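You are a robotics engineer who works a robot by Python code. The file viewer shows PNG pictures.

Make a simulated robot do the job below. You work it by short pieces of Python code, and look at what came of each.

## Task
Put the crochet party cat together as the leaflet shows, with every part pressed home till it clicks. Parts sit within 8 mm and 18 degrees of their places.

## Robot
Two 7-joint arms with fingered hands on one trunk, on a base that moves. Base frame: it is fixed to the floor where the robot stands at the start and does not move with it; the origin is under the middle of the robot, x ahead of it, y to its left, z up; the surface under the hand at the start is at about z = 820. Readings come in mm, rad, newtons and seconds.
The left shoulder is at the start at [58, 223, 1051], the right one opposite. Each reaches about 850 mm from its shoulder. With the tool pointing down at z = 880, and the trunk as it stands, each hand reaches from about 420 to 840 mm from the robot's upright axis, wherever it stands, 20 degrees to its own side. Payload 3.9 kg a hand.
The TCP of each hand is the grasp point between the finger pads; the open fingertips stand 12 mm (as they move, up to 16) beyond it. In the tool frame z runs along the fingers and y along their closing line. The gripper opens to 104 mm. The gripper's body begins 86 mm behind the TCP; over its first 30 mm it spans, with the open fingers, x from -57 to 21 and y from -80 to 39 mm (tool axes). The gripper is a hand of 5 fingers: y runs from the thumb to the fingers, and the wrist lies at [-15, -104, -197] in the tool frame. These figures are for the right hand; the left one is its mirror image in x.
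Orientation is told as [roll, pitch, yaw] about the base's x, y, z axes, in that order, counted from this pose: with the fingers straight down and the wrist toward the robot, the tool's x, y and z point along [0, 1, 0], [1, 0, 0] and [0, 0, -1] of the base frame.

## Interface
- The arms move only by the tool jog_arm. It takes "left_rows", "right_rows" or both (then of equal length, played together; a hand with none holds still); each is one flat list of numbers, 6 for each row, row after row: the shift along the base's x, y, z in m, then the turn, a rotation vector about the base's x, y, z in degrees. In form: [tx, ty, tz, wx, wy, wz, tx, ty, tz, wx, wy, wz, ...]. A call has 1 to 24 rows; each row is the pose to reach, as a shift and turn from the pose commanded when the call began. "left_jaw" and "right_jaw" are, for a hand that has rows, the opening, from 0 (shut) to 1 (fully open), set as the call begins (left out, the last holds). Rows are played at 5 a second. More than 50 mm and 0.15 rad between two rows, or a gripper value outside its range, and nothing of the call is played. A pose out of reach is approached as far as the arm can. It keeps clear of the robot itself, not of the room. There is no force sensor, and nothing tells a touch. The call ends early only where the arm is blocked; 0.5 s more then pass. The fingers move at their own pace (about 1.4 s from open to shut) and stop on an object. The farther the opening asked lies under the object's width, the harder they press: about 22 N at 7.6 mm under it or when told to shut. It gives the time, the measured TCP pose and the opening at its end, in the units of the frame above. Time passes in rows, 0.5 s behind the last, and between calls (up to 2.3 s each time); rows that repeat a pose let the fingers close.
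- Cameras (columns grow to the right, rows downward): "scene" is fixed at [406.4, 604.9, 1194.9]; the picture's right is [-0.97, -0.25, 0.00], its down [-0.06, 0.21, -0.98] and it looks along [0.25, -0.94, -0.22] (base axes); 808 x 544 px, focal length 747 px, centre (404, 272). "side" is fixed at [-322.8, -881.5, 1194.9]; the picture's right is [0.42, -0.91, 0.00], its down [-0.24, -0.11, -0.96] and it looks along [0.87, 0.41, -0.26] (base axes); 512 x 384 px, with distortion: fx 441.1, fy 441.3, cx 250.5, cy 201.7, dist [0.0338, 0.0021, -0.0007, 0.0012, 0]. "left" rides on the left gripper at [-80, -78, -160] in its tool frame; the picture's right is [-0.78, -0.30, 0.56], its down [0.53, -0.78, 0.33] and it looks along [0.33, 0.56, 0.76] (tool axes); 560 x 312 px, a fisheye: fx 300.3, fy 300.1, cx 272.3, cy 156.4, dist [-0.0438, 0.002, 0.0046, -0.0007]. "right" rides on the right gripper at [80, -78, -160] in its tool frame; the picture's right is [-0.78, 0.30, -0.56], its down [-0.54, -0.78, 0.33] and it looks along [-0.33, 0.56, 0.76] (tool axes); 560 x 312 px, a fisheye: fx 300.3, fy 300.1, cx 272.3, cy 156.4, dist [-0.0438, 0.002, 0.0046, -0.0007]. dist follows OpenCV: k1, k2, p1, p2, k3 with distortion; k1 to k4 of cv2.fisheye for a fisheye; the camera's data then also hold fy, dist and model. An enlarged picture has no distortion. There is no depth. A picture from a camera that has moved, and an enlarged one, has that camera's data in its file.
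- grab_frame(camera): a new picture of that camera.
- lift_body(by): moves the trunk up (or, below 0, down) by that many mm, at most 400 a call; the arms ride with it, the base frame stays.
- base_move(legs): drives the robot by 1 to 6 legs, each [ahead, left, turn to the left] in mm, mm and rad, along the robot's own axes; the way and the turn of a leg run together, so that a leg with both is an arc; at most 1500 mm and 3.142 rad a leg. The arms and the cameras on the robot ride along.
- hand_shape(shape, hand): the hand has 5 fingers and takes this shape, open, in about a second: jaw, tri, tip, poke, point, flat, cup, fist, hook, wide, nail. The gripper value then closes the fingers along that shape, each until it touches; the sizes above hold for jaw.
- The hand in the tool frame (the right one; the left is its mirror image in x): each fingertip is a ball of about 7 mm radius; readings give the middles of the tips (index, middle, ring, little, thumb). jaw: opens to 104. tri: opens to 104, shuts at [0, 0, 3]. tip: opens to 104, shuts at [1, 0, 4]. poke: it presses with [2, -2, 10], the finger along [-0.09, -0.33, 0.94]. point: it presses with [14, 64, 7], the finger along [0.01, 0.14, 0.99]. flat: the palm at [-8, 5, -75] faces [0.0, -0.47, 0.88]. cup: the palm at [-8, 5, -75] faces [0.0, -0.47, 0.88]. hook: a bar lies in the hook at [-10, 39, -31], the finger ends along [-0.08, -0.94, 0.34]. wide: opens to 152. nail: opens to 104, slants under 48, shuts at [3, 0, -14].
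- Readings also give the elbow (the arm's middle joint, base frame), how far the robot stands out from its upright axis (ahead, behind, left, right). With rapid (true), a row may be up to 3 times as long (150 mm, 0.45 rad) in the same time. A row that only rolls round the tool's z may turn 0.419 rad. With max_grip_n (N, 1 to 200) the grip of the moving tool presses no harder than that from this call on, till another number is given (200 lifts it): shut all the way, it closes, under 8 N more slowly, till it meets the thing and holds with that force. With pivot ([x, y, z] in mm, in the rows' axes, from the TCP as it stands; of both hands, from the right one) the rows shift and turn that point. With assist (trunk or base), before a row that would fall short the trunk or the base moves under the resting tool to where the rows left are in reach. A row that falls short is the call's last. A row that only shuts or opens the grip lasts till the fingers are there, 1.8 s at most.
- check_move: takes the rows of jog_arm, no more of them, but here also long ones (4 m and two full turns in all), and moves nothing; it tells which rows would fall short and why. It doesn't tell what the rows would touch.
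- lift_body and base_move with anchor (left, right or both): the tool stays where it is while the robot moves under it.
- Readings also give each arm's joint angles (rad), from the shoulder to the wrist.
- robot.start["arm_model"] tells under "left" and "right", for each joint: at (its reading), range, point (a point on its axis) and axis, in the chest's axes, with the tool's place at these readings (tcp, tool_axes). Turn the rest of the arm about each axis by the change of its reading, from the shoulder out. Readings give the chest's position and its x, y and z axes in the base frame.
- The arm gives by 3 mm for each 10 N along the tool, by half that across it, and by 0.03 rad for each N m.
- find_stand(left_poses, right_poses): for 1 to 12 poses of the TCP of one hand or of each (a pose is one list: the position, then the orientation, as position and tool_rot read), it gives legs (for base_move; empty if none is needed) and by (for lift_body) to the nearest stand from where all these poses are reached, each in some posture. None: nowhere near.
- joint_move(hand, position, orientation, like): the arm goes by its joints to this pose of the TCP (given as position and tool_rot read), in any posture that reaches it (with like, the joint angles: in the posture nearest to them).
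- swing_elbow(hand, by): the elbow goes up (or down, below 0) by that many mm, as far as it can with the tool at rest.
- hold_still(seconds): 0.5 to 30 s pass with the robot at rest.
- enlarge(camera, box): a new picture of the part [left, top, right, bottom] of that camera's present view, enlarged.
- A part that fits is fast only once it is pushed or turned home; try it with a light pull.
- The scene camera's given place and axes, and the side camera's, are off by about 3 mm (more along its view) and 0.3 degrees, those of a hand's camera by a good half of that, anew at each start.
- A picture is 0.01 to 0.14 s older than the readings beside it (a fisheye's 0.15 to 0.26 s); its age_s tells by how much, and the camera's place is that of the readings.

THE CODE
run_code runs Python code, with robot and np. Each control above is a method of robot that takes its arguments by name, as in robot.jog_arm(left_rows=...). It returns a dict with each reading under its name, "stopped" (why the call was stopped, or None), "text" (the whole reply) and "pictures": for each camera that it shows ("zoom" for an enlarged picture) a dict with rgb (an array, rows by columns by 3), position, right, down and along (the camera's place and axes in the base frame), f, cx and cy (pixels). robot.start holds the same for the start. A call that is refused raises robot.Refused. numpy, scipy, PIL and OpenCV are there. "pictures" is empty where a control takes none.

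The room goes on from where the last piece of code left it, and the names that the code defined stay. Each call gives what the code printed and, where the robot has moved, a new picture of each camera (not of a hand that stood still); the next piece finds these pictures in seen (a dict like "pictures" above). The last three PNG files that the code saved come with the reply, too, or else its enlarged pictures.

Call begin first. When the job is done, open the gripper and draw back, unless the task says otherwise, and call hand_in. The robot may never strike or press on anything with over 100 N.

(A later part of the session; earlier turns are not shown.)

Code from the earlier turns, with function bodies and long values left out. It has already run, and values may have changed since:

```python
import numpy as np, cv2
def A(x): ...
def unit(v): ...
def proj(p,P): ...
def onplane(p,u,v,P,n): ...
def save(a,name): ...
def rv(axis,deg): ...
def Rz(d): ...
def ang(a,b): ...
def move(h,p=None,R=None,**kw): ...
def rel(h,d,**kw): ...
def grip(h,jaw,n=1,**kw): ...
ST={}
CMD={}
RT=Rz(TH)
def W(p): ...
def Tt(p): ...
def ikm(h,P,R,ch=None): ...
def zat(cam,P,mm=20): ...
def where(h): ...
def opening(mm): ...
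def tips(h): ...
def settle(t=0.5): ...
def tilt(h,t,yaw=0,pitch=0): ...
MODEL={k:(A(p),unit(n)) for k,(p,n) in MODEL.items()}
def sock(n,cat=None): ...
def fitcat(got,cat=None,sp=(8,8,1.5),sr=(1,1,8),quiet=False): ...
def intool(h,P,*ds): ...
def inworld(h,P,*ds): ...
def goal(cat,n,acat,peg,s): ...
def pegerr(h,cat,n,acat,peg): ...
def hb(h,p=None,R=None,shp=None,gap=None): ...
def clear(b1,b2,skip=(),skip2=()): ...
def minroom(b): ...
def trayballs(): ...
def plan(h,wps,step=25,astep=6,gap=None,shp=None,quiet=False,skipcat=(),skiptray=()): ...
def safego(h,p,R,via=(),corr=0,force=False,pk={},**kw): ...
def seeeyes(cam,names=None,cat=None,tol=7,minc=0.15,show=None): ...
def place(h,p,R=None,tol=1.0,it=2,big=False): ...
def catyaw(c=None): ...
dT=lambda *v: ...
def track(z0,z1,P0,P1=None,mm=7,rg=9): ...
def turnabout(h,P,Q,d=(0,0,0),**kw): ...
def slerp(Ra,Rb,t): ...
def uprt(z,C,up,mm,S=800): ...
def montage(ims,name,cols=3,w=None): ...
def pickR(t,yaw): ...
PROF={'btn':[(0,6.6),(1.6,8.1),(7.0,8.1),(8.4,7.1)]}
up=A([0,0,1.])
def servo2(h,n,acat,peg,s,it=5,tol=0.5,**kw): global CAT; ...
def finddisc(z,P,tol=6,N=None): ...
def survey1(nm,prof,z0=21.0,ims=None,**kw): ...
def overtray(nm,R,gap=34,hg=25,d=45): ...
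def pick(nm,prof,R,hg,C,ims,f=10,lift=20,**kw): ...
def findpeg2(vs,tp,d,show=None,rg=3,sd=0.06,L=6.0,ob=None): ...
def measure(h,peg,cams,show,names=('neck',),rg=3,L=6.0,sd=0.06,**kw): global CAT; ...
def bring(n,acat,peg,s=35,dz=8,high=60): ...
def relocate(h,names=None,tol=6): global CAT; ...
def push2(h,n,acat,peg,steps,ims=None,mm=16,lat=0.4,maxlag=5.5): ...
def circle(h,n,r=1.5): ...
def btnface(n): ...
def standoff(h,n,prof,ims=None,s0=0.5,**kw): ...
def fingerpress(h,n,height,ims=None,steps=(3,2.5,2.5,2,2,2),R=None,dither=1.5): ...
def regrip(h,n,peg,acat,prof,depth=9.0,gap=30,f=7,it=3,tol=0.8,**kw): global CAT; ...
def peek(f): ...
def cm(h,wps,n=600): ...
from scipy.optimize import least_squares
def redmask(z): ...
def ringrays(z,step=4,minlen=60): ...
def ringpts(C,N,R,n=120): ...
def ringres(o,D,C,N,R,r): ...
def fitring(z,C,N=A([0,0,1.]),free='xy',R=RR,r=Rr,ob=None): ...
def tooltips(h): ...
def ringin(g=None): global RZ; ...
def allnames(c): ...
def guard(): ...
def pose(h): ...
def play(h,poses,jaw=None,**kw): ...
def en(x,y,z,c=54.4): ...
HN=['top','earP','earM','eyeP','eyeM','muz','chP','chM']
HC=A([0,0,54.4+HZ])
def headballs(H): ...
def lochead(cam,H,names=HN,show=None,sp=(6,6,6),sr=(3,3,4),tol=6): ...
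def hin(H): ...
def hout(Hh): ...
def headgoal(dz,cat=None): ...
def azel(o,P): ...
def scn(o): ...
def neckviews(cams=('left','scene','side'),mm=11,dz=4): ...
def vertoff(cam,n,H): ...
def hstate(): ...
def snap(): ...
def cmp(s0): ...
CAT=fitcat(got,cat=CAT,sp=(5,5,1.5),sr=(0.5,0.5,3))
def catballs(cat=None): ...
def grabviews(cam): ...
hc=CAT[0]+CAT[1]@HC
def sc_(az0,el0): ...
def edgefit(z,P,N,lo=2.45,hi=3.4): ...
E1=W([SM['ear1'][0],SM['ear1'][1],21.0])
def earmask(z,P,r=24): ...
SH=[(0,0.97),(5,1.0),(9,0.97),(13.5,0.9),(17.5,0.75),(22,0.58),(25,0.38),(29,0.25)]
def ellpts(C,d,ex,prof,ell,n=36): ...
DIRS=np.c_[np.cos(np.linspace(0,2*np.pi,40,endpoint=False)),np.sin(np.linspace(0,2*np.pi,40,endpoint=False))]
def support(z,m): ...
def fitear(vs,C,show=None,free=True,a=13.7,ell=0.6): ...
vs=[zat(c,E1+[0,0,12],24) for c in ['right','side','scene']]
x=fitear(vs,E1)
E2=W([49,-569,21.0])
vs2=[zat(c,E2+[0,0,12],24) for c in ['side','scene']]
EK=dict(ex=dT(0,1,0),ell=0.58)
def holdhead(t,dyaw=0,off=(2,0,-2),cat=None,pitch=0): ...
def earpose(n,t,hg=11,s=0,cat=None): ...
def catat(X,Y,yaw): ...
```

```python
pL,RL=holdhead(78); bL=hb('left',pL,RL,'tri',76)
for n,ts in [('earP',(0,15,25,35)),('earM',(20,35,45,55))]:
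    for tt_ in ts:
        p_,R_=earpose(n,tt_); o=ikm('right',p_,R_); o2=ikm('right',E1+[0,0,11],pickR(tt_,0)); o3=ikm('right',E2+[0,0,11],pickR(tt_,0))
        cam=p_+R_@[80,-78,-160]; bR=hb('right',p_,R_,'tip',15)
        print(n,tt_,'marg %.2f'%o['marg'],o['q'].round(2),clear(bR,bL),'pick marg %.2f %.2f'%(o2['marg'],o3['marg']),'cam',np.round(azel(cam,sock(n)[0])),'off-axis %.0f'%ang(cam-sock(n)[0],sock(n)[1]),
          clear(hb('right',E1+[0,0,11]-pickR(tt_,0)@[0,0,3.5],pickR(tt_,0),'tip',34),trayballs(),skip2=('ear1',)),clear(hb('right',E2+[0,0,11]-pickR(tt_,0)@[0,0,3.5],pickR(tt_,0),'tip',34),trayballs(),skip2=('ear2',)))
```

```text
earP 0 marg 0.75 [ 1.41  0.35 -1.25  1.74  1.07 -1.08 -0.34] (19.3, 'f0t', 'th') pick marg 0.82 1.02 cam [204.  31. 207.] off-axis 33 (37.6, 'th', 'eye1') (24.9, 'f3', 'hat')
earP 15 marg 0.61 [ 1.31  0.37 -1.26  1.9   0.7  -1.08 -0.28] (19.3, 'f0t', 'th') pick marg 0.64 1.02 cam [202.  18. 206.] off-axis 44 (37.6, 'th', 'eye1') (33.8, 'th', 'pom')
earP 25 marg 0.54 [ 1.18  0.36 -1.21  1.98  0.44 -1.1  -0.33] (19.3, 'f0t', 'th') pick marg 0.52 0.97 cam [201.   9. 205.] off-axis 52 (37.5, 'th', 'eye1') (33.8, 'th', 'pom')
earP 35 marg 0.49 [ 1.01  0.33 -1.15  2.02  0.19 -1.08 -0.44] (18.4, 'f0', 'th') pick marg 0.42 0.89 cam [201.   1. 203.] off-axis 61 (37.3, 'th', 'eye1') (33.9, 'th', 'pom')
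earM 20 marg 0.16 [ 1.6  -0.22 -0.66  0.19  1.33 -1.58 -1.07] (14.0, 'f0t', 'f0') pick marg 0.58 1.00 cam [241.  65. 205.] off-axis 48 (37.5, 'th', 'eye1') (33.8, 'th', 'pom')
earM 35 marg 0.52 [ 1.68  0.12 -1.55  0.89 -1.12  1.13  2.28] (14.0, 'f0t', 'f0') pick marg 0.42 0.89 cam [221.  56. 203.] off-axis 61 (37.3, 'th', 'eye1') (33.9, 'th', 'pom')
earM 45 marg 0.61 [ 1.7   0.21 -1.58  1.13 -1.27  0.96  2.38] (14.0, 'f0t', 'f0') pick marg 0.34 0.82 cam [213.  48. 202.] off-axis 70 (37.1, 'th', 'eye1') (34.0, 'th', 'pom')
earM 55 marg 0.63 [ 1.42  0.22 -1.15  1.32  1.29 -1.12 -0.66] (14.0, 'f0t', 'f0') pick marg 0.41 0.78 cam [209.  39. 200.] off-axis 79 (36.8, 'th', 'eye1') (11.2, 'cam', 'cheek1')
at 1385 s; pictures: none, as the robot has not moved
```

```python
pL,RL=holdhead(78)
pl,Rl=pose('left')
safego('left',pL-RL@[0,0,75],RL,via=[(pl+dT(0,20,70),Rl)],step=25,astep=7)
grip('left',opening(98),n=3)
settle()
g=seeeyes('left',HN,tol=7,minc=0.2); print([x[0] for x in g])
if len(g)>=2: cL=fitcat(g,cat=CAT,sp=(4,4,1.5),sr=(0.3,0.3,1))
print(Tt(CAT[0]))
plan('left',[(pL,RL)])
save(zat('left',hc,70)['rgb'],'a.png')
```

```text
left plan: err 0.0 margin 0.24 q6 -0.69 {} elbow [-390.  319.   89.]
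['top', 'earP']
cat by ['left'] ['top', 'earP'] T [-7.21 -4.89  0.34] rpy [ 0.04 -0.1  88.1 ] res 0.01 sd [0.5 1.  0.3 0.3 0.3 0.6]
[-7.01 -3.41 -0.8 ]
left plan: err 0.0 margin 0.62 q6 0.39 {'cat': (5.0, 'f2', 'head')} elbow [-314.  387.  275.]
at 1392 s; pictures: scene, left, side, a.png
```

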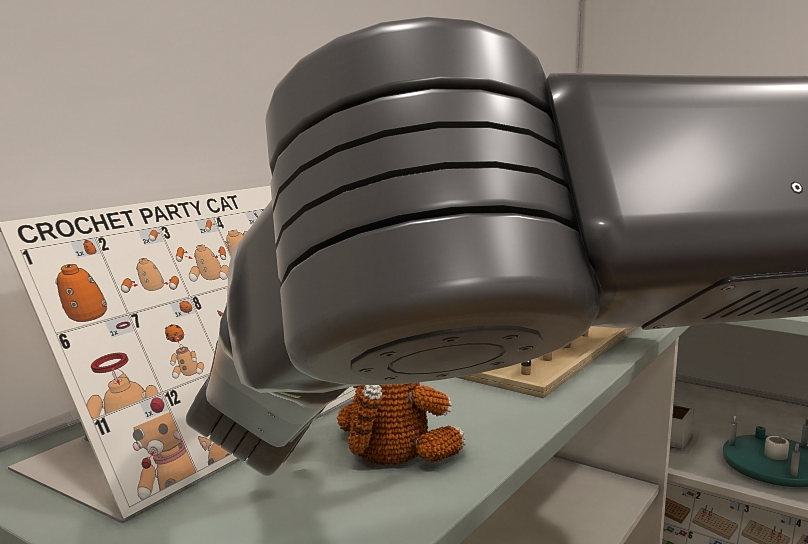

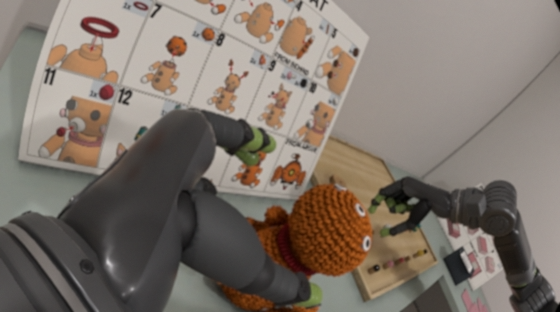

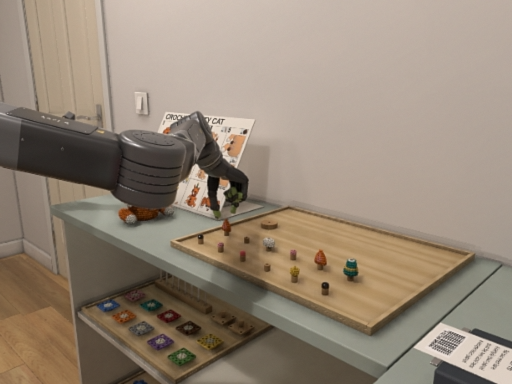

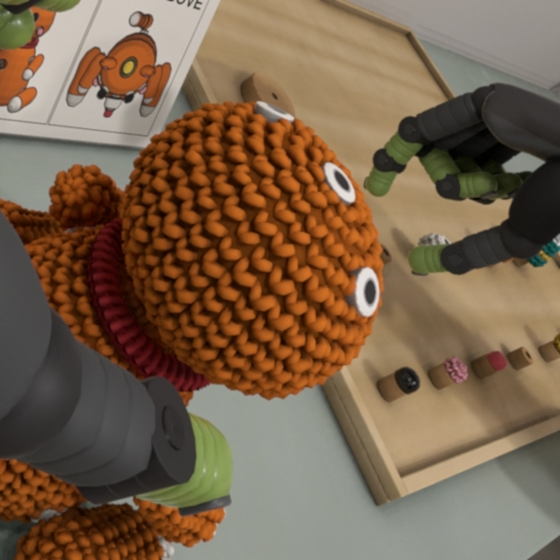

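```python
where('left')
CAT=cL
pL,RL=holdhead(78)
r=cm('left',[(pL,RL)],60)
move('left',pL-RL@[0,0,25],RL,step=12); place('left',pL,RL); settle()
g=seeeyes('left',HN,tol=7,minc=0.2); CAT=fitcat(g,cat=CAT,sp=(4,4,1.5),sr=(0.3,0.3,1))
hc=CAT[0]+CAT[1]@HC
print(((tips('left')-hc)@CAT[1]).round(1)); where('left')
save(zat('left',hc,70)['rgb'],'a.png')
```

```text
left T [ -5.4  75.6 148.2] gap 95.5 cmd err [-1.   0.4 -0.2] 0.4 elbow [-325.  400.  340.] q [1.7, 0.918, -2.204, 1.564, 0.895, 0.513, 2.053]
every row is in reach
left fingertips at the last pose, as n
cat by ['left'] ['top', 'earP'] T [-6.6  -3.86 -0.91] rpy [ 0.05 -0.09 88.  ] res 0.01 sd [0.5 0.8 0.3 0.3 0.3 0.5]
[[ -2.3 -55.2   7.2]
 [  1.9 -55.3 -10.2]
 [ 63.3   7.4 -13.7]
 [ 71.6   8.2 -23.2]
 [  1.4  57.8  -1.3]]
left T [ -7.   -0.3 133.2] gap 95.5 cmd err [ 1.7  1.4 -1.6] 0.4 elbow [-306.  381.  302.] q [1.52, 0.824, -1.972, 1.613, 1.051, 0.332, 1.813]
at 1397 s; pictures: scene, left, side, a.png
```

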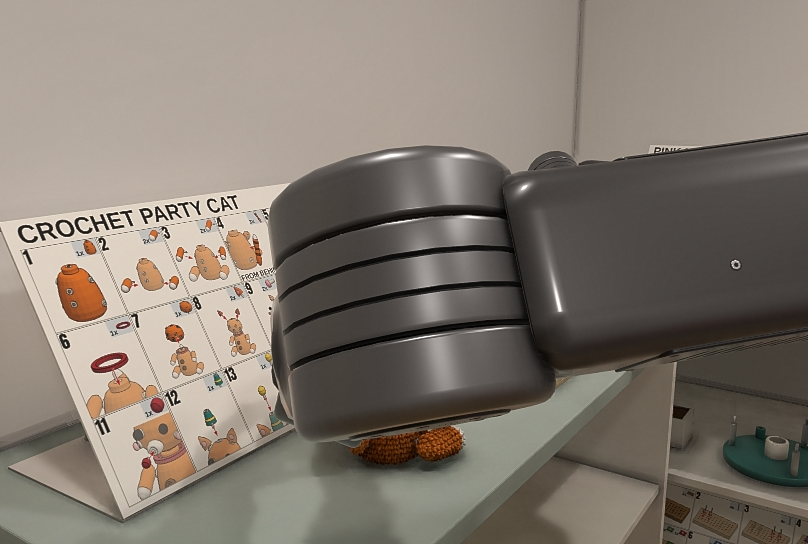

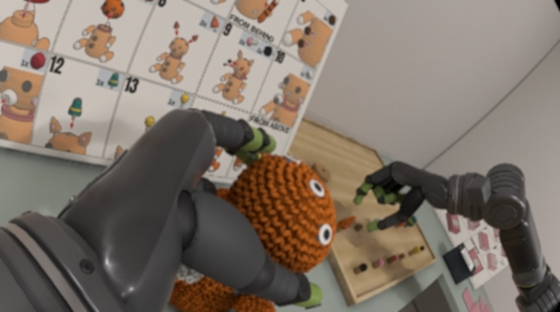

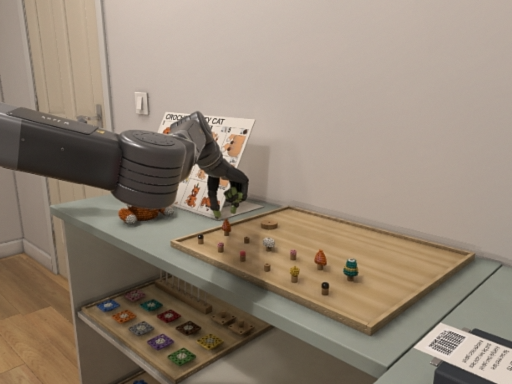

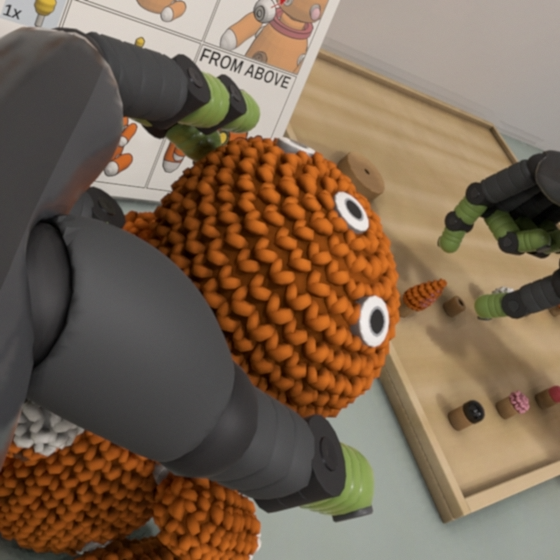

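```python
Rk=pickR(30,0)
overtray('ear1',Rk,34,22)
ims=[]
part=pick('ear1',PROF['ear'],Rk,11,E1,ims,f=10,lift=20,**EK)
print(part)
p,R=pose('right'); print('ref in T',RT.T@R@part[2],'axis',RT.T@R@part[1])
Pp=p+R@part[0]
montage(ims[-4:]+[zat('right',Pp,22)['rgb'],zat('side',Pp,25)['rgb']],'a.png',3)
```

```text
right plan: err 0.0 margin 0.37 q6 -1.24 {'tray': (17.5, 'f0t', 'ear1')} elbow [-239. -421.  247.]
right plan: err 0.0 margin 0.48 q6 -1.51 {'table': (16.4, 'f0t'), 'tray': (37.3, 'th', 'eye1')} elbow [-250. -433.  229.]
  part moved [ 1.  -0.2  0.9] grown -0.26
  part moved [-0.4 -0.2 -0. ] grown -0.28
  off in tool [ 0.5  0.9 -0.9]
  part moved [-0.3 -0.1 -0. ] grown -0.22
  off in tool [ 0.7  0.9 -0.7]
  part moved [-0.3 -0.3  0.1] grown -0.24
  off in tool [-0.1 -0.1 -0.5]
  part moved [0.9 0.4 0.1] grown -0.36
sep 23.1 23.1
slip mm [0.7  0.61]
(array([ 5.69,  0.77, 12.26]), array([0.5 , 0.  , 0.87]), array([ 0.,  1., -0.]))
ref in T [ 1. -0.  0.] axis [-0. -0. -1.]
at 1411 s; pictures: scene, right, side, a.png
```

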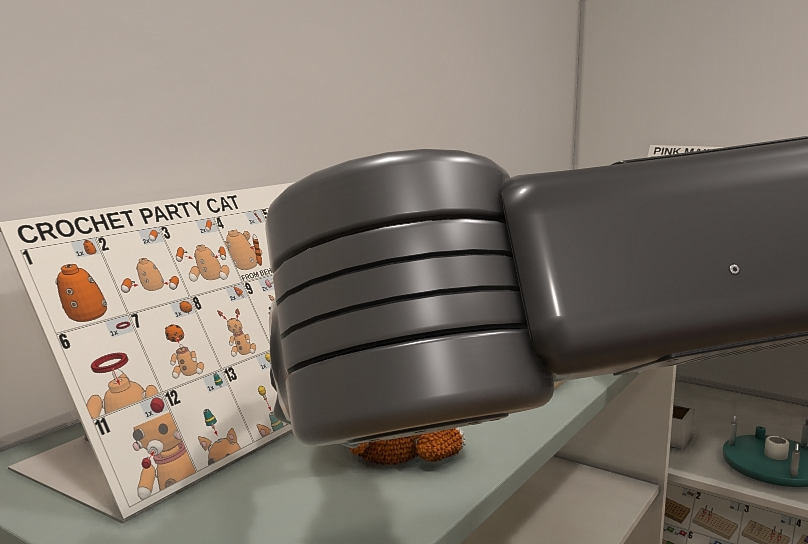

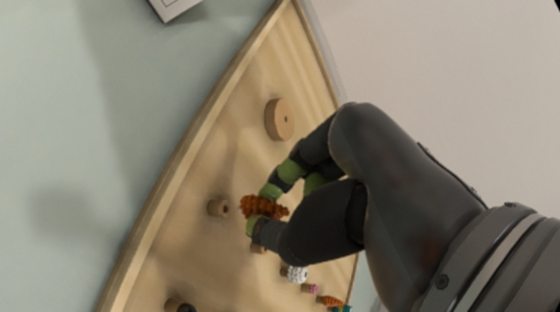

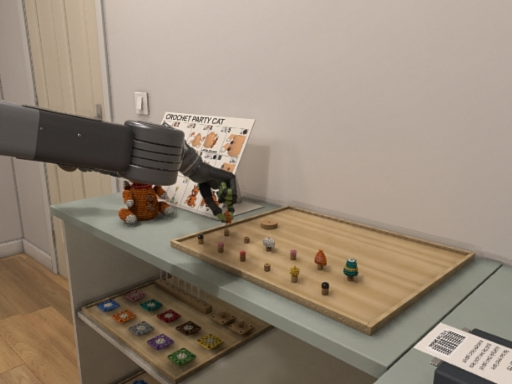

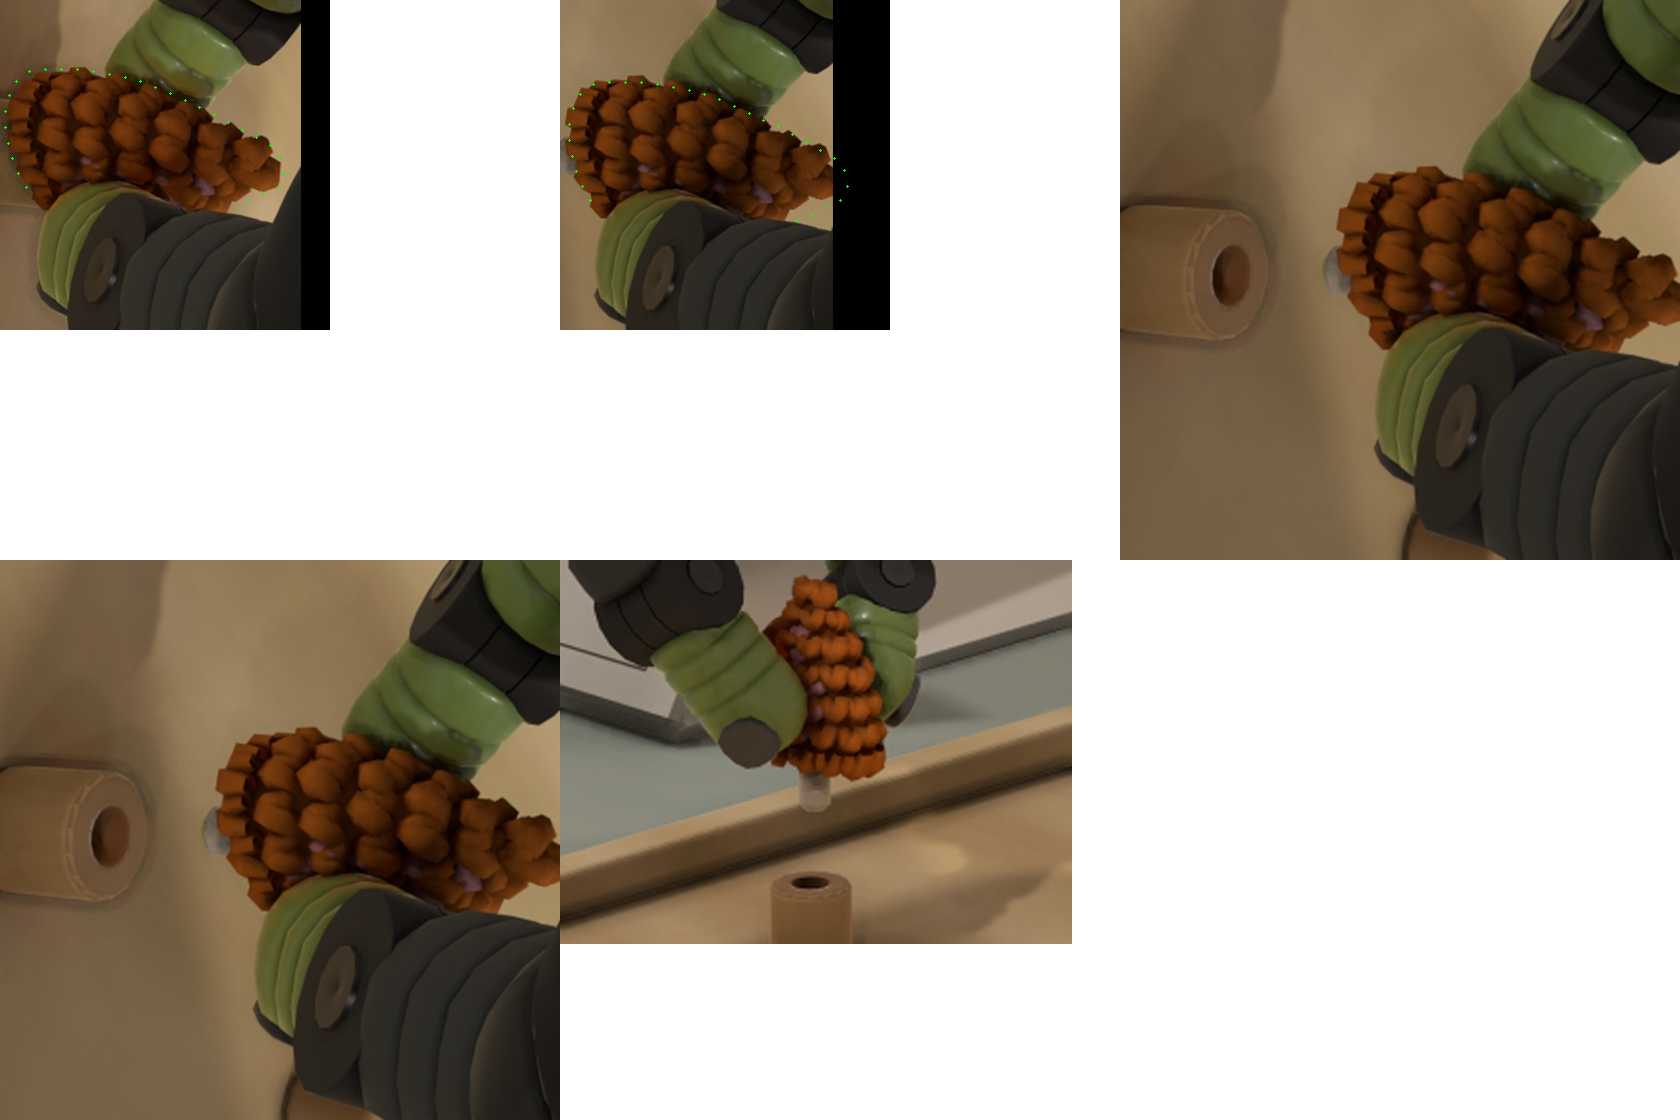

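```python
aE=A([1.,0,0])
peg=(part[0]+part[1]*9,part[1],part[2])
def bringto(n,acat,peg,s,far=45,zc=215,Yv=-140):
    pg,Rg=goal(CAT,n,acat,peg,s); pf,_=goal(CAT,n,acat,peg,far); pc,Rc=pose('right')
    a=Tt(pc); b=Tt(pf)
    v1=W([a[0],a[1],max(a[2],110)]); v2=W([(a[0]+2*b[0])/3,min(Yv,b[1]-60),max(zc,b[2])])
    safego('right',pg,Rg,via=[(v1,Rc),(v2,slerp(Rc,Rg,0.8)),(pf,Rg)],step=28,astep=7)
bringto('earP',aE,peg,20)
where('right'); where('left')
def sockviews(n,cams=('right','left'),mm=16,out=8,S=600):
    P,N=sock(n); C=P+N*out
    return [uprt(zat(c,C,mm*1.4),C,N,mm,S=S) for c in cams]
V=sockviews('earP',mm=28,out=18); montage([v['rgb'] for v in V],'a.png',2)
g=seeeyes('right',HN,tol=7,minc=0.2); print([x[0] for x in g])
```

```text
right plan: err 0.0 margin 0.35 q6 -1.14 {'cat': (34.0, 'f0t', 'head')} elbow [-237. -392.  220.]
right T [-58.3  -0.8 198. ] gap 9.3 cmd err [-0.3  2.4  2.8] 0.4 elbow [-219. -403.  328.] q [1.627, 0.403, -1.646, 2.061, 0.389, -1.016, 0.145]
left T [ -7.3   0.7 133.5] gap 95.5 cmd err [ 1.5  2.4 -1.3] 0.4 elbow [-305.  382.  299.] q [1.534, 0.829, -1.972, 1.623, 1.051, 0.325, 1.817]
['earP', 'eyeP', 'chP']
at 1416 s; pictures: scene, right, side, a.png
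```

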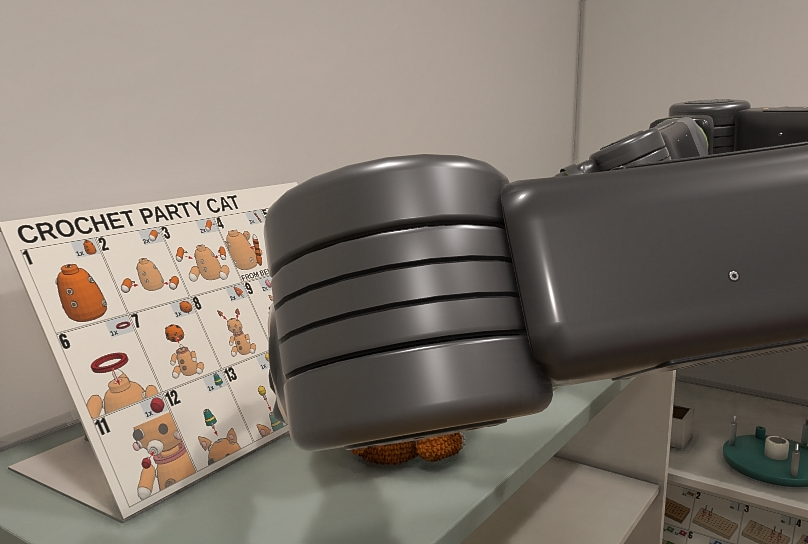

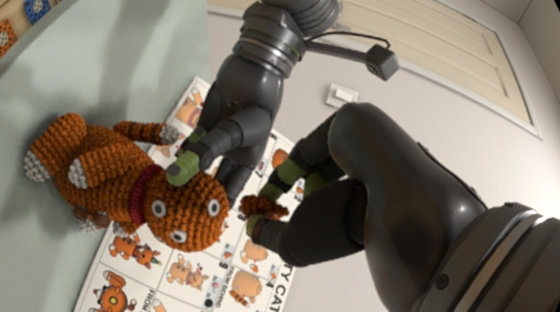

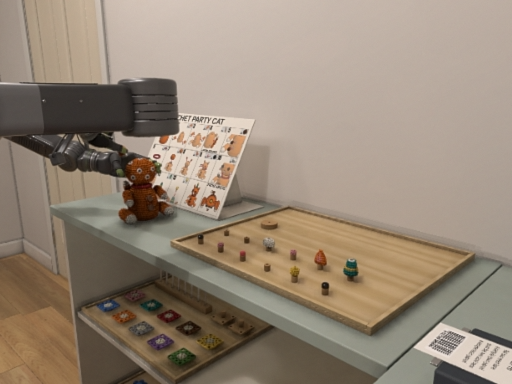

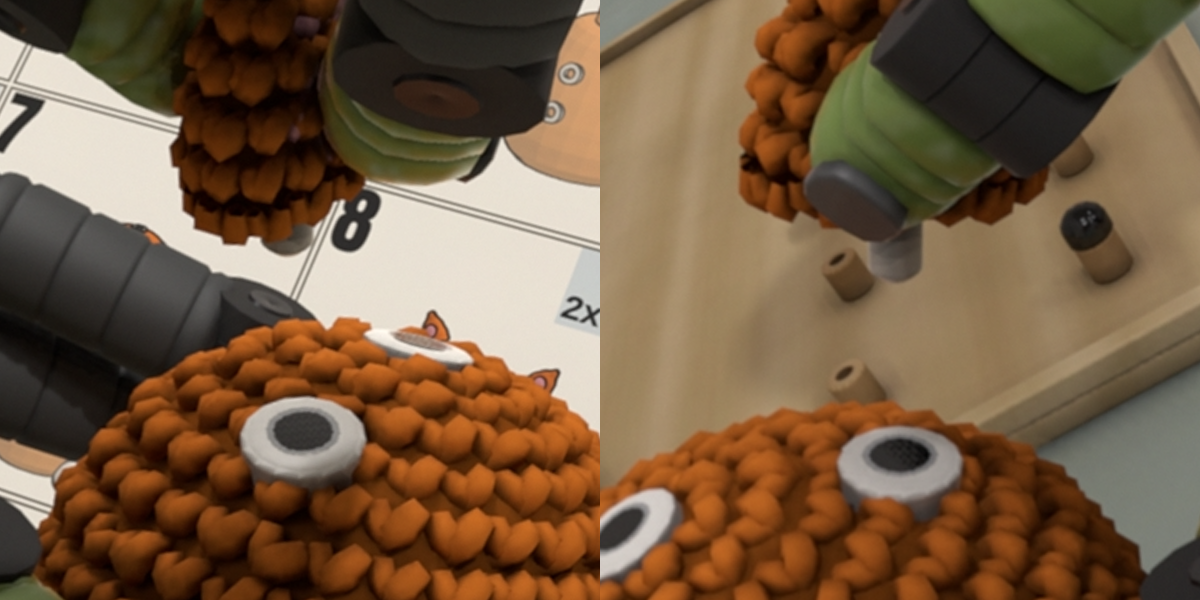

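```python
g=seeeyes('left',HN,tol=7,minc=0.2); cL=fitcat(g,cat=CAT,sp=(4,4,1.5),sr=(0.3,0.3,1))
pL,RL=holdhead(78,cat=cL); e=pL-pose('left')[0]; print(RT.T@e)
rel('left',e,step=3)
grip('left',opening(82),n=2,max_grip_n=5); grip('left',0,n=4,max_grip_n=5); settle(); grip('left',0,n=2,max_grip_n=18); settle()
print('gap',ST['left_finger_gap'])
print(relocate('right'),Tt(CAT[0]),catyaw())
ims=[]
peg=measure('right',peg,['left'],ims,names=('earP','top'),L=4.5)
print(peg)
montage(ims,'a.png',3)
pegerr('right',CAT,'earP',aE,peg)
```

```text
cat by ['left'] ['top', 'earP'] T [-7.2  -3.28 -0.22] rpy [ 0.04 -0.09 88.06] res 0.00 sd [0.5 0.8 0.3 0.3 0.3 0.5]
[ 0.36  1.24 -0.12]
gap 76.8
3 [-8.   -4.29  0.15] 87.76620927758432
cat by ['right'] ['earP', 'eyeP', 'chP'] T [-8.68 -4.61  0.06] rpy [ 0.81  0.4  87.7 ] res 0.03 sd [1.4 0.8 0.4 0.3 0.9 0.8]
peg moved [ 1.8 -0.8 -2.2] ray miss [0.65 0.65] turned 2.2
(array([11.2 ,  0.07, 22.74]), array([0.52, 0.02, 0.85]), array([ 0.,  1., -0.]))
  tip: out 18.69, across 0.56 -0.36; tilt 2.0 roll 0.3
at 1422 s; pictures: scene, left, side, a.png
```

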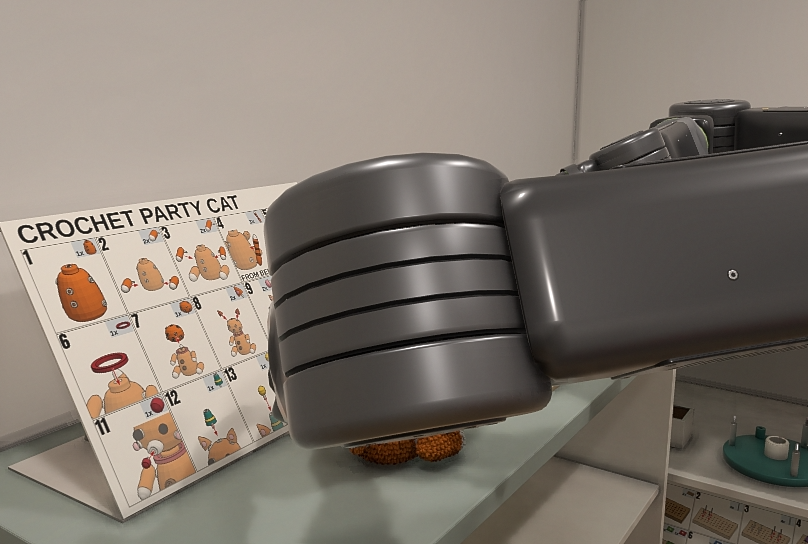

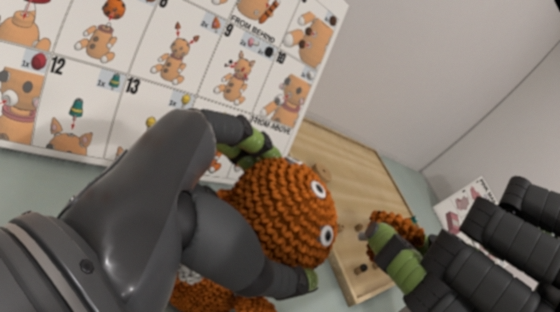

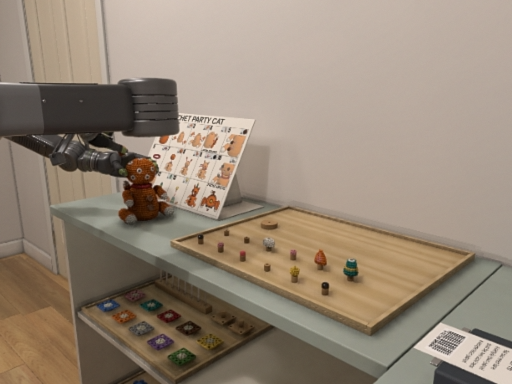

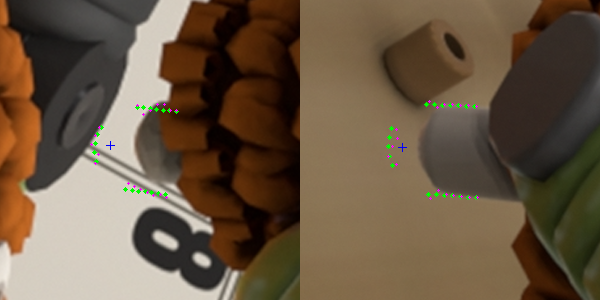

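```python
peg=(part[0]+part[1]*9,part[1],part[2])
servo2('right','earP',aE,peg,5,it=3)
def alignview(n,cams=('right','left'),mm=11,out=4,S=660,peg=None,tied=True):
    res=[]
    for cam in cams:
        P,N=sock(n)
        if tied:
            g=seeeyes(cam,[n],tol=4,minc=0.15)
            if g: 
                z=g[0][1]; P=onplane(z,g[0][2][0],g[0][2][1],P,unit(P-A(z['position'])))
            else: print('untied',cam)
        C=P+N*out; u=uprt(zat(cam,C,mm*1.45),C,N,mm,S=S); im=u['rgb'].copy()
        r_=A(u['right'])
        for k in (-2.48,0,2.48):
            for h_ in np.arange(-1,15,1.0):
                q=proj(u,P+r_*k+N*h_); cv2.circle(im,(int(round(q[0])),int(round(q[1]))),2 if h_%5==0 else 1,(0,255,0) if k else (0,255,255),-1)
        if peg is not None:
            tp,d,_=inworld('right',*peg); q=proj(u,tp+P-sock(n)[0]); cv2.drawMarker(im,(int(q[0]),int(q[1])),(255,0,255),0,14,1)
        res.append((im,u,r_))
        print(cam,'right in cat',(CAT[1].T@r_).round(2),'view off-axis %.0f'%ang(A(u['position'])-P,N),'px/mm %.1f'%(S/2/mm))
    return res
AV=alignview('earP',peg=peg); montage([a[0] for a in AV],'a.png',2)
```

```text
tip: out 21.57, across 1.19 0.16; tilt 1.0 roll 0.3
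  tip: out 3.63, across -0.57 0.24; tilt 0.5 roll 0.2
  tip: out 3.85, across -0.62 0.06; tilt 0.2 roll 0.4
  tip: out 3.91, across -0.05 0.70; tilt 0.3 roll 0.4
right right in cat [-0.88 -0.4   0.24] view off-axis 54 px/mm 30.0
left right in cat [ 0.03  0.85 -0.52] view off-axis 55 px/mm 30.0
at 1426 s; pictures: scene, right, side, a.png
```

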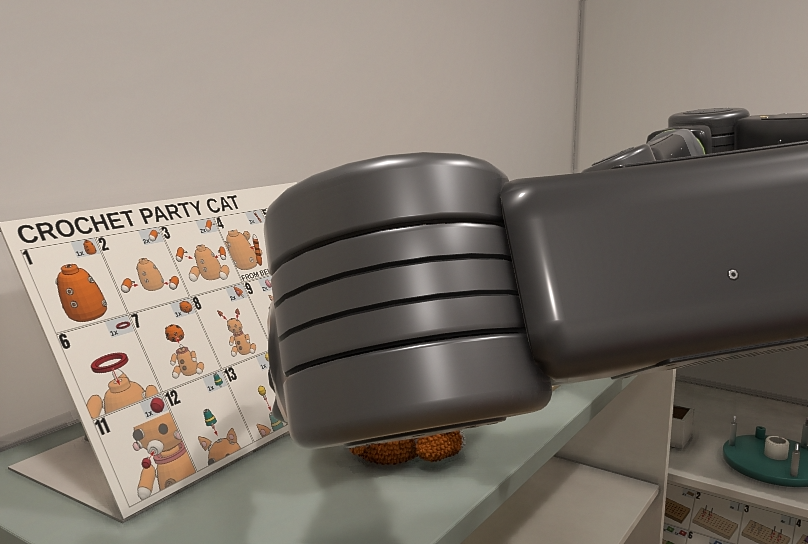

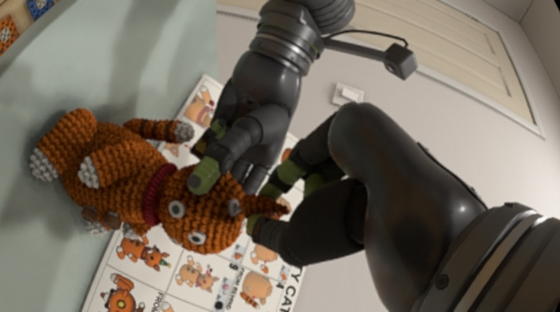

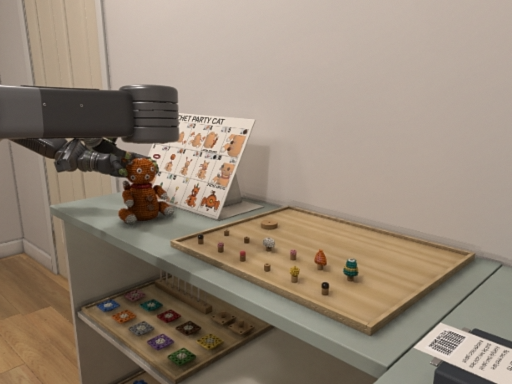

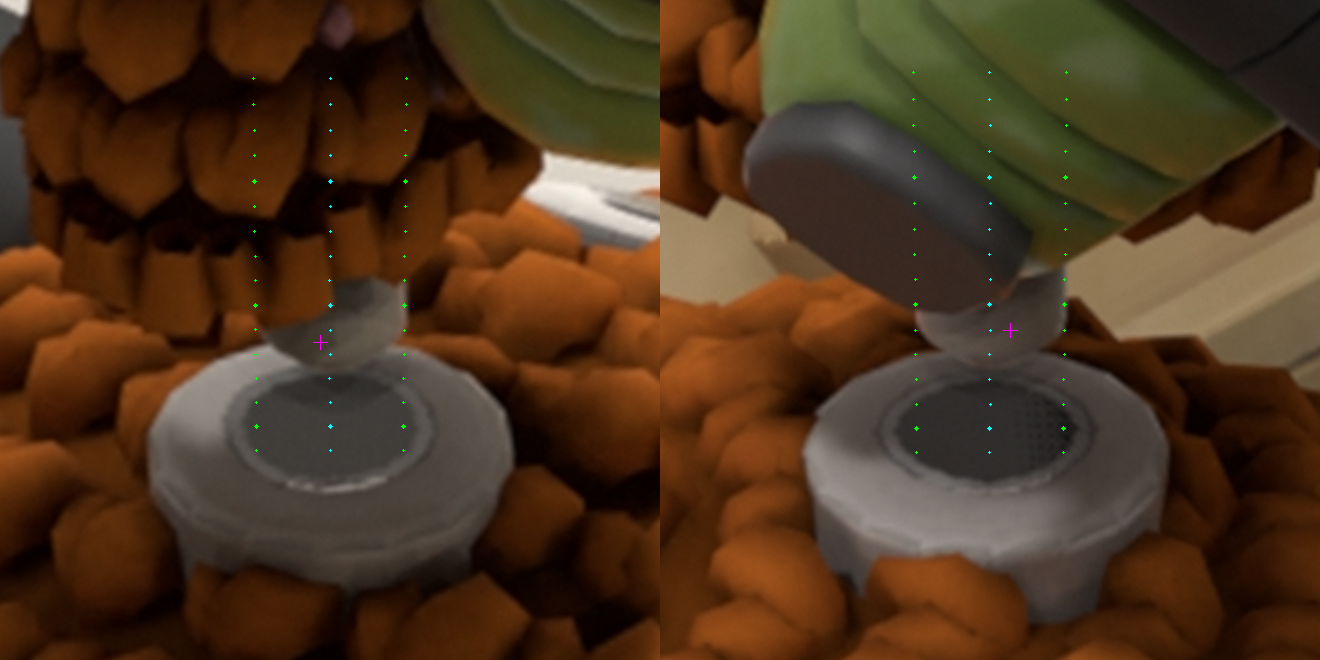

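```python
def fixpeg(n,peg,AV,dx,out=None):
    """dx: seen offsets (mm, to the right) of the peg from the socket axis in each view"""
    P,N=sock(n); tp,d,a=inworld('right',*peg)
    M=np.array([a_[2] for a_ in AV]+[N]); o=(tp-P)@N if out is None else out
    q=P+np.linalg.lstsq(M,np.r_[dx,o],rcond=None)[0]
    return intool('right',q,d,a)
relocate('right')
peg=fixpeg('earP',peg,AV,[0.1,0.05],3.7); print(peg)
ims=[]
push2('right','earP',aE,peg,[3,3,3,2.5,2,2,2,1.5],ims,mm=18,maxlag=4.5)
ims.append(zat('left',sock('earP')[0],18)['rgb'])
montage(ims,'a.png',5)
```

```text
(array([ 9.67,  0.72, 20.65]), array([0.5 , 0.  , 0.87]), array([ 0.,  1., -0.]))
step 3.0 lag -0.5 other 2.0 sep 23.1 eyes 3 cat [-7.  -5.1 -0.6]  tip: out 1.39, across -0.21 0.13; tilt 1.1 roll 0.7
step 3.0 lag 0.3 other 1.9 sep 23.1 eyes 2 cat [-8.  -4.2 -0. ]  tip: out -1.81, across -0.28 0.73; tilt 1.1 roll 0.8
step 3.0 lag -1.0 other 1.9 sep 23.1 eyes 2 cat [-7.3 -3.9 -0.6]  tip: out -5.23, across -0.47 0.34; tilt 1.1 roll 0.7
step 2.5 lag -0.9 other 1.9 sep 23.1 eyes 2 cat [-7.7 -5.2 -0.3]  tip: out -8.06, across -0.24 0.91; tilt 1.1 roll 0.8
step 2.0 lag 0.5 other 1.9 sep 23.1 eyes 2 cat [-7.9 -6.  -0.6]  tip: out -8.56, across 0.25 0.78; tilt 0.9 roll 0.7
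step 2.0 lag 2.2 other 1.8 sep 23.1 eyes 2 cat [-8.3 -6.  -0.7]  tip: out -8.95, across 0.03 0.72; tilt 1.3 roll 0.7
step 2.0 lag 4.5 other 1.7 sep 23.1 eyes 2 cat [-7.8 -5.   0.5]  tip: out -9.35, across -0.03 0.68; tilt 1.4 roll 0.8
at 1433 s; pictures: scene, right, side, a.png
```

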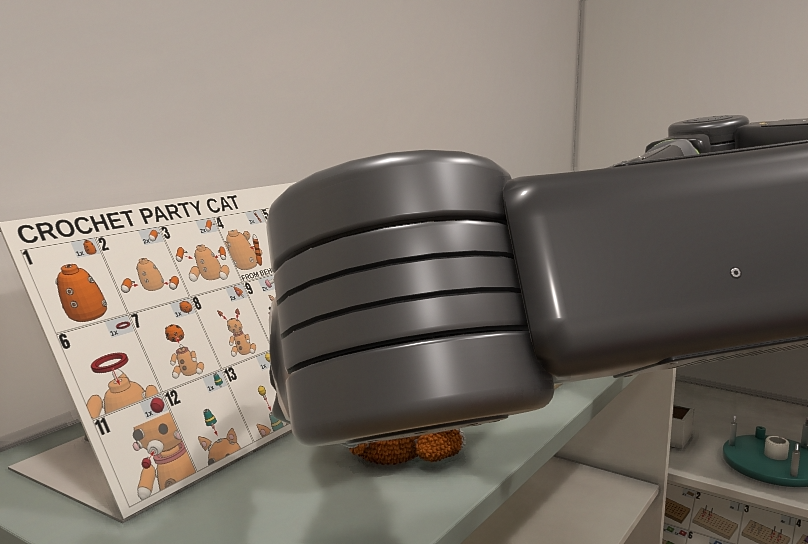

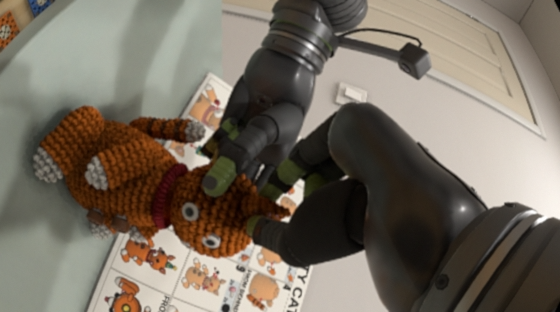

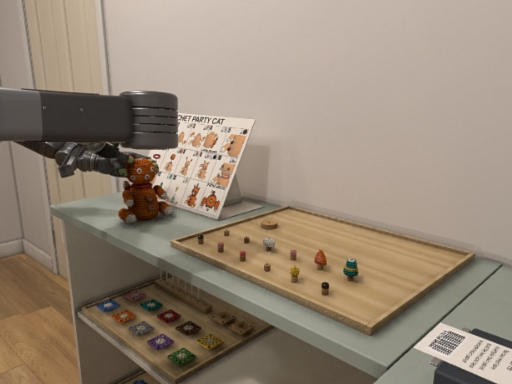

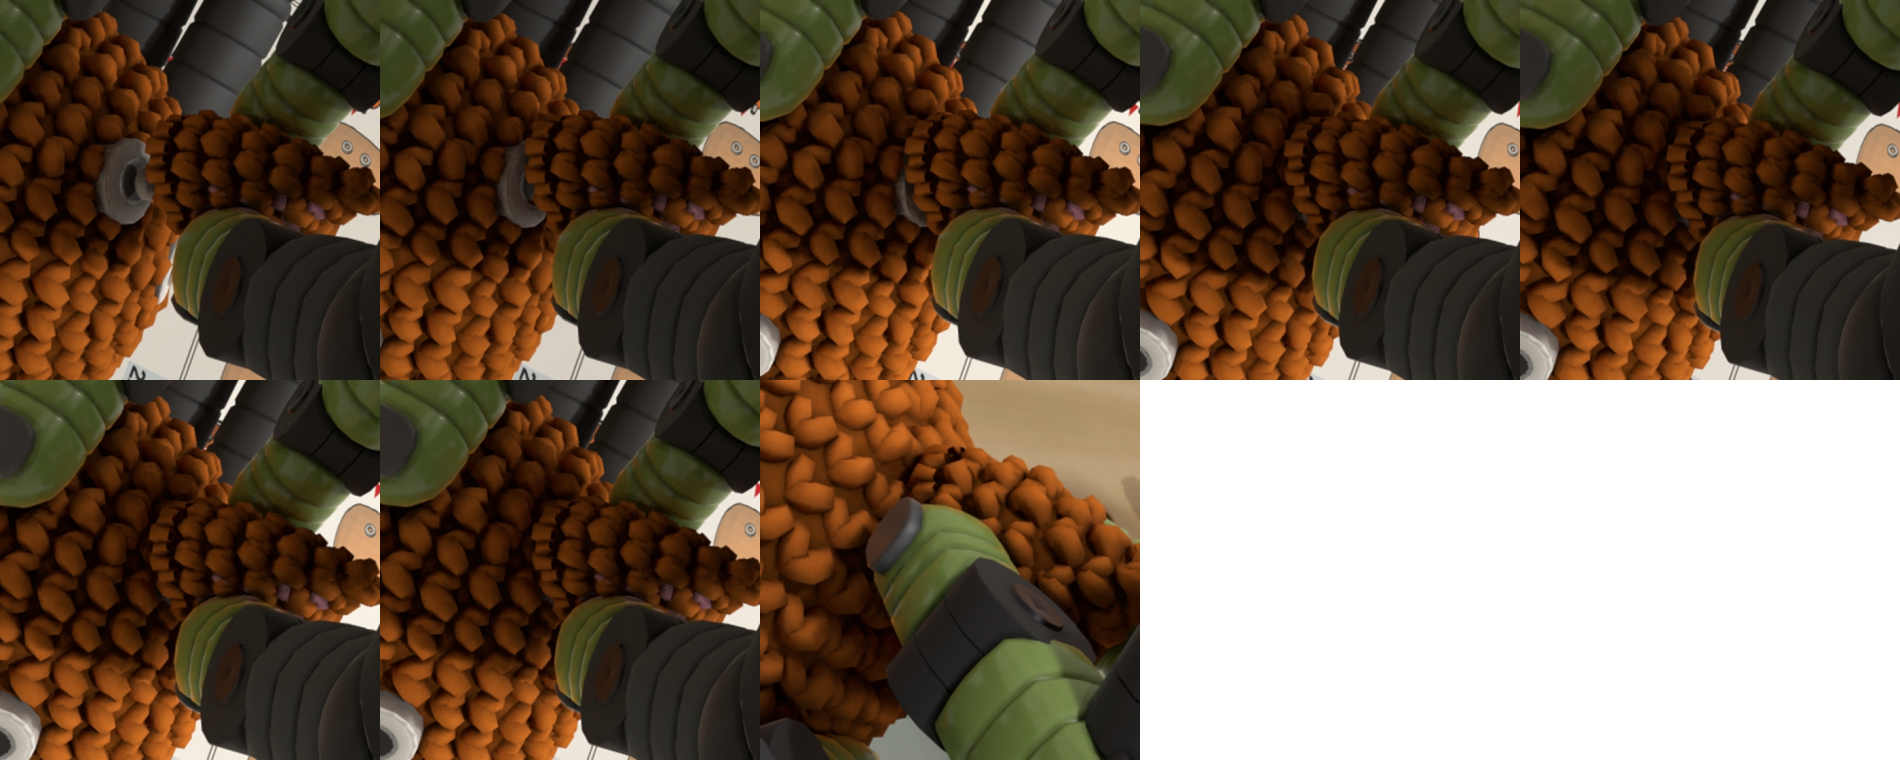

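```python
def relstate(n,Pp,Ph,ref=None,mm=5):
    """axial position of a patch of the part (Pp, cat frame) against a patch of the head (Ph)"""
    a,b=CAT[0]+CAT[1]@Pp,CAT[0]+CAT[1]@Ph
    za,zb=zat('right',a,16),zat('right',b,16)
    if ref is None: return (za,zb,a,b)
    ta=track(ref[0],za,ref[2],a,mm=mm,rg=6); tb=track(ref[1],zb,ref[3],b,mm=mm,rg=6)
    N=sock(n)[1]; v=unit(a-A(za['position'])); Np=N-v*(N@v)
    d=(ta[0]-ref[2])-(tb[0]-ref[3]); side=unit(np.cross(N,v))
    print('   part vs head: out %.2f side %.2f (match %.2f %.2f)'%(d@Np/(Np@Np),d@side,ta[1],tb[1])); return d@Np/(Np@Np)
circle('right','earP',1.0); settle(); relocate('right'); pegerr('right',CAT,'earP',aE,peg)
Pe,Ne=MODEL['earP']; lat=unit(np.cross([1,0,0],Ne))*-1; print(lat)
Pp=Pe+Ne*8+lat*12; Ph=Pe-Ne*7+lat*17+A([-5,0,0])
ref=relstate('earP',Pp,Ph)
ims=[]
for s_ in [-2.5,-2,-2,-1.5]:
    push2('right','earP',aE,peg,[s_],ims,mm=18,lat=0.0); o=relstate('earP',Pp,Ph,ref)
    if (CMD['right'][0]-pose('right')[0])@sock('earP')[1]>2.5 or o>2: break
montage(ims,'a.png',4)
```

```text
tip: out -9.41, across -0.28 0.62; tilt 1.4 roll 0.9
[-0.    0.85 -0.52]
step -2.5 lag 1.6 other 1.8 sep 23.1 eyes 2 cat [-8.  -4.4 -0.5]  tip: out -9.03, across -0.33 0.25; tilt 1.3 roll 0.9
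   part vs head: out -0.00 side 0.01 (match 0.96 0.97)
step -2.0 lag 0.1 other 1.6 sep 22.9 eyes 2 cat [-7.4 -5.5 -0.1]  tip: out -8.52, across -0.54 0.30; tilt 1.1 roll 0.9
   part vs head: out -0.00 side 0.00 (match 0.94 0.96)
step -2.0 lag -1.3 other 1.5 sep 22.9 eyes 2 cat [-8.5 -6.1 -0.6]  tip: out -8.20, across -0.62 0.26; tilt 1.1 roll 0.8
   part vs head: out -0.13 side 0.00 (match 0.91 0.95)
step -1.5 lag -2.5 other 1.4 sep 22.9 eyes 2 cat [-9.6 -6.7 -1.1]  tip: out -7.99, across -0.62 0.07; tilt 0.9 roll 0.9
   part vs head: out 0.00 side -0.09 (match 0.89 0.95)
at 1440 s; pictures: scene, side, a.png
```

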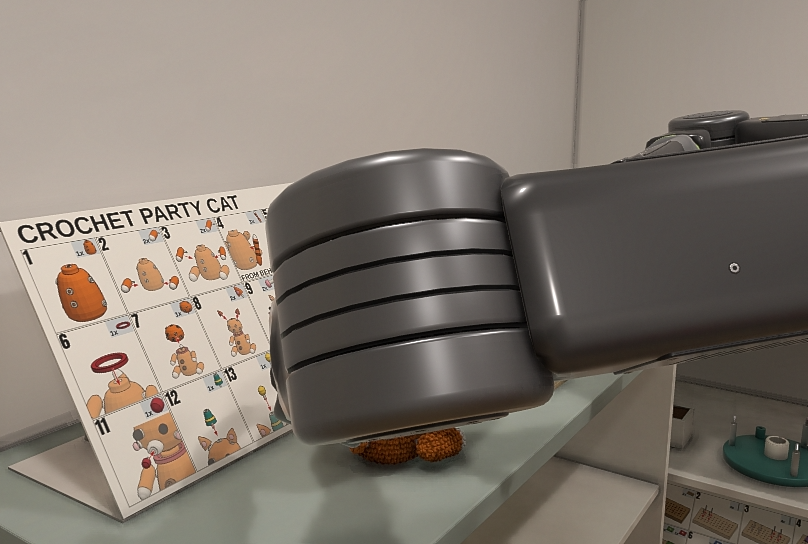

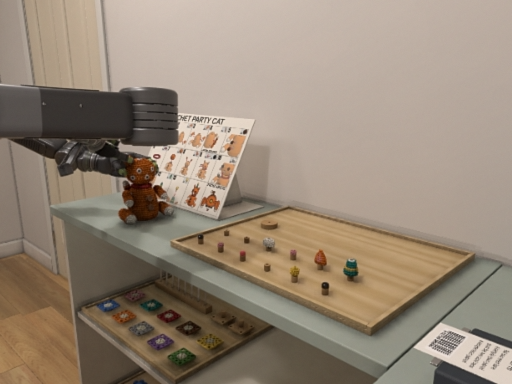

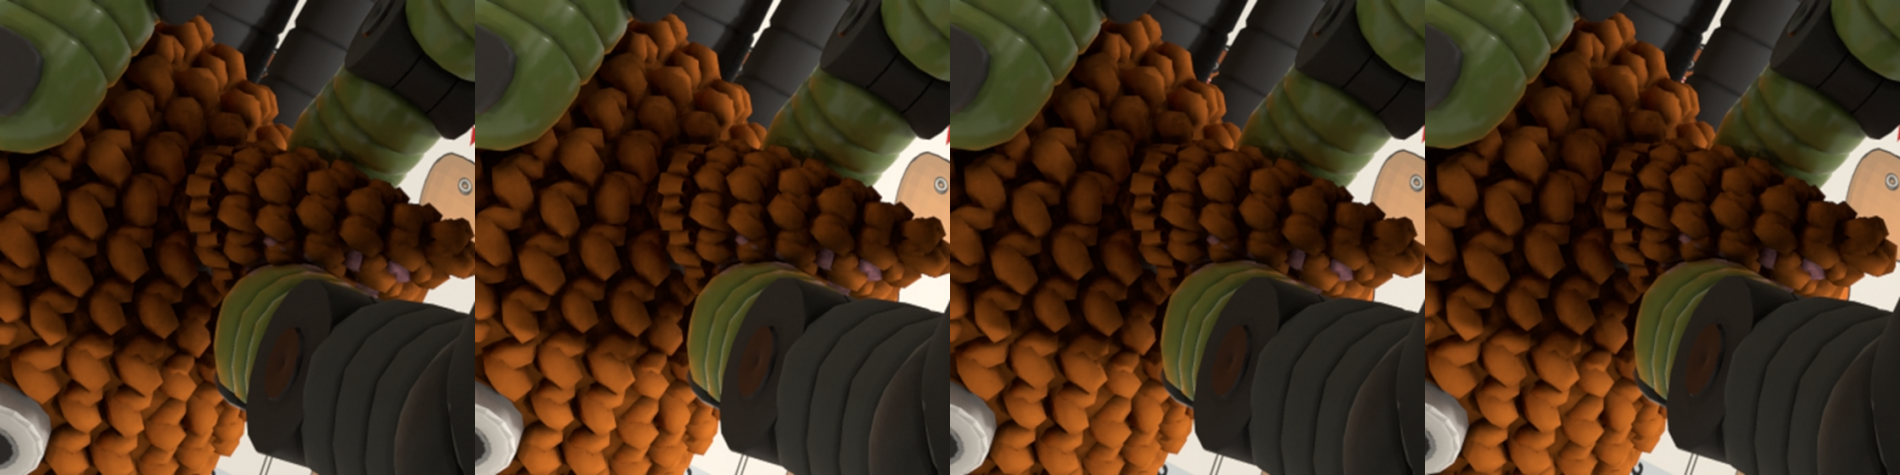

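```python
def twisttest(n,Pp,Ph,ref,deg=8,f=4):
    P,N=sock(n)
    grip('right',0,n=1,max_grip_n=f)
    turnabout('right',P,rv(N,deg),astep=3); settle(); relocate('right'); relstate(n,Pp,Ph,ref)
    im=zat('right',sock(n)[0]+N*6,20)['rgb']
    turnabout('right',P,rv(N,-deg),astep=4); settle(); relocate('right'); relstate(n,Pp,Ph,ref)
    return im
push2('right','earP',aE,peg,[2.5],lat=0.0)
im0=zat('right',sock('earP')[0]+sock('earP')[1]*6,20)['rgb']
im=twisttest('earP',Pp,Ph,ref,10)
montage([im0,im],'a.png',2)
```

```text
step 2.5 lag -0.1 other 1.8 sep 22.9 eyes 2 cat [-8.8 -5.3 -0.5]  tip: out -8.24, across -0.52 0.25; tilt 1.1 roll 0.8
   part vs head: out -0.01 side 0.03 (match 0.69 0.72)
   part vs head: out -0.01 side 0.03 (match 0.92 0.95)
at 1445 s; pictures: scene, side, a.png
```

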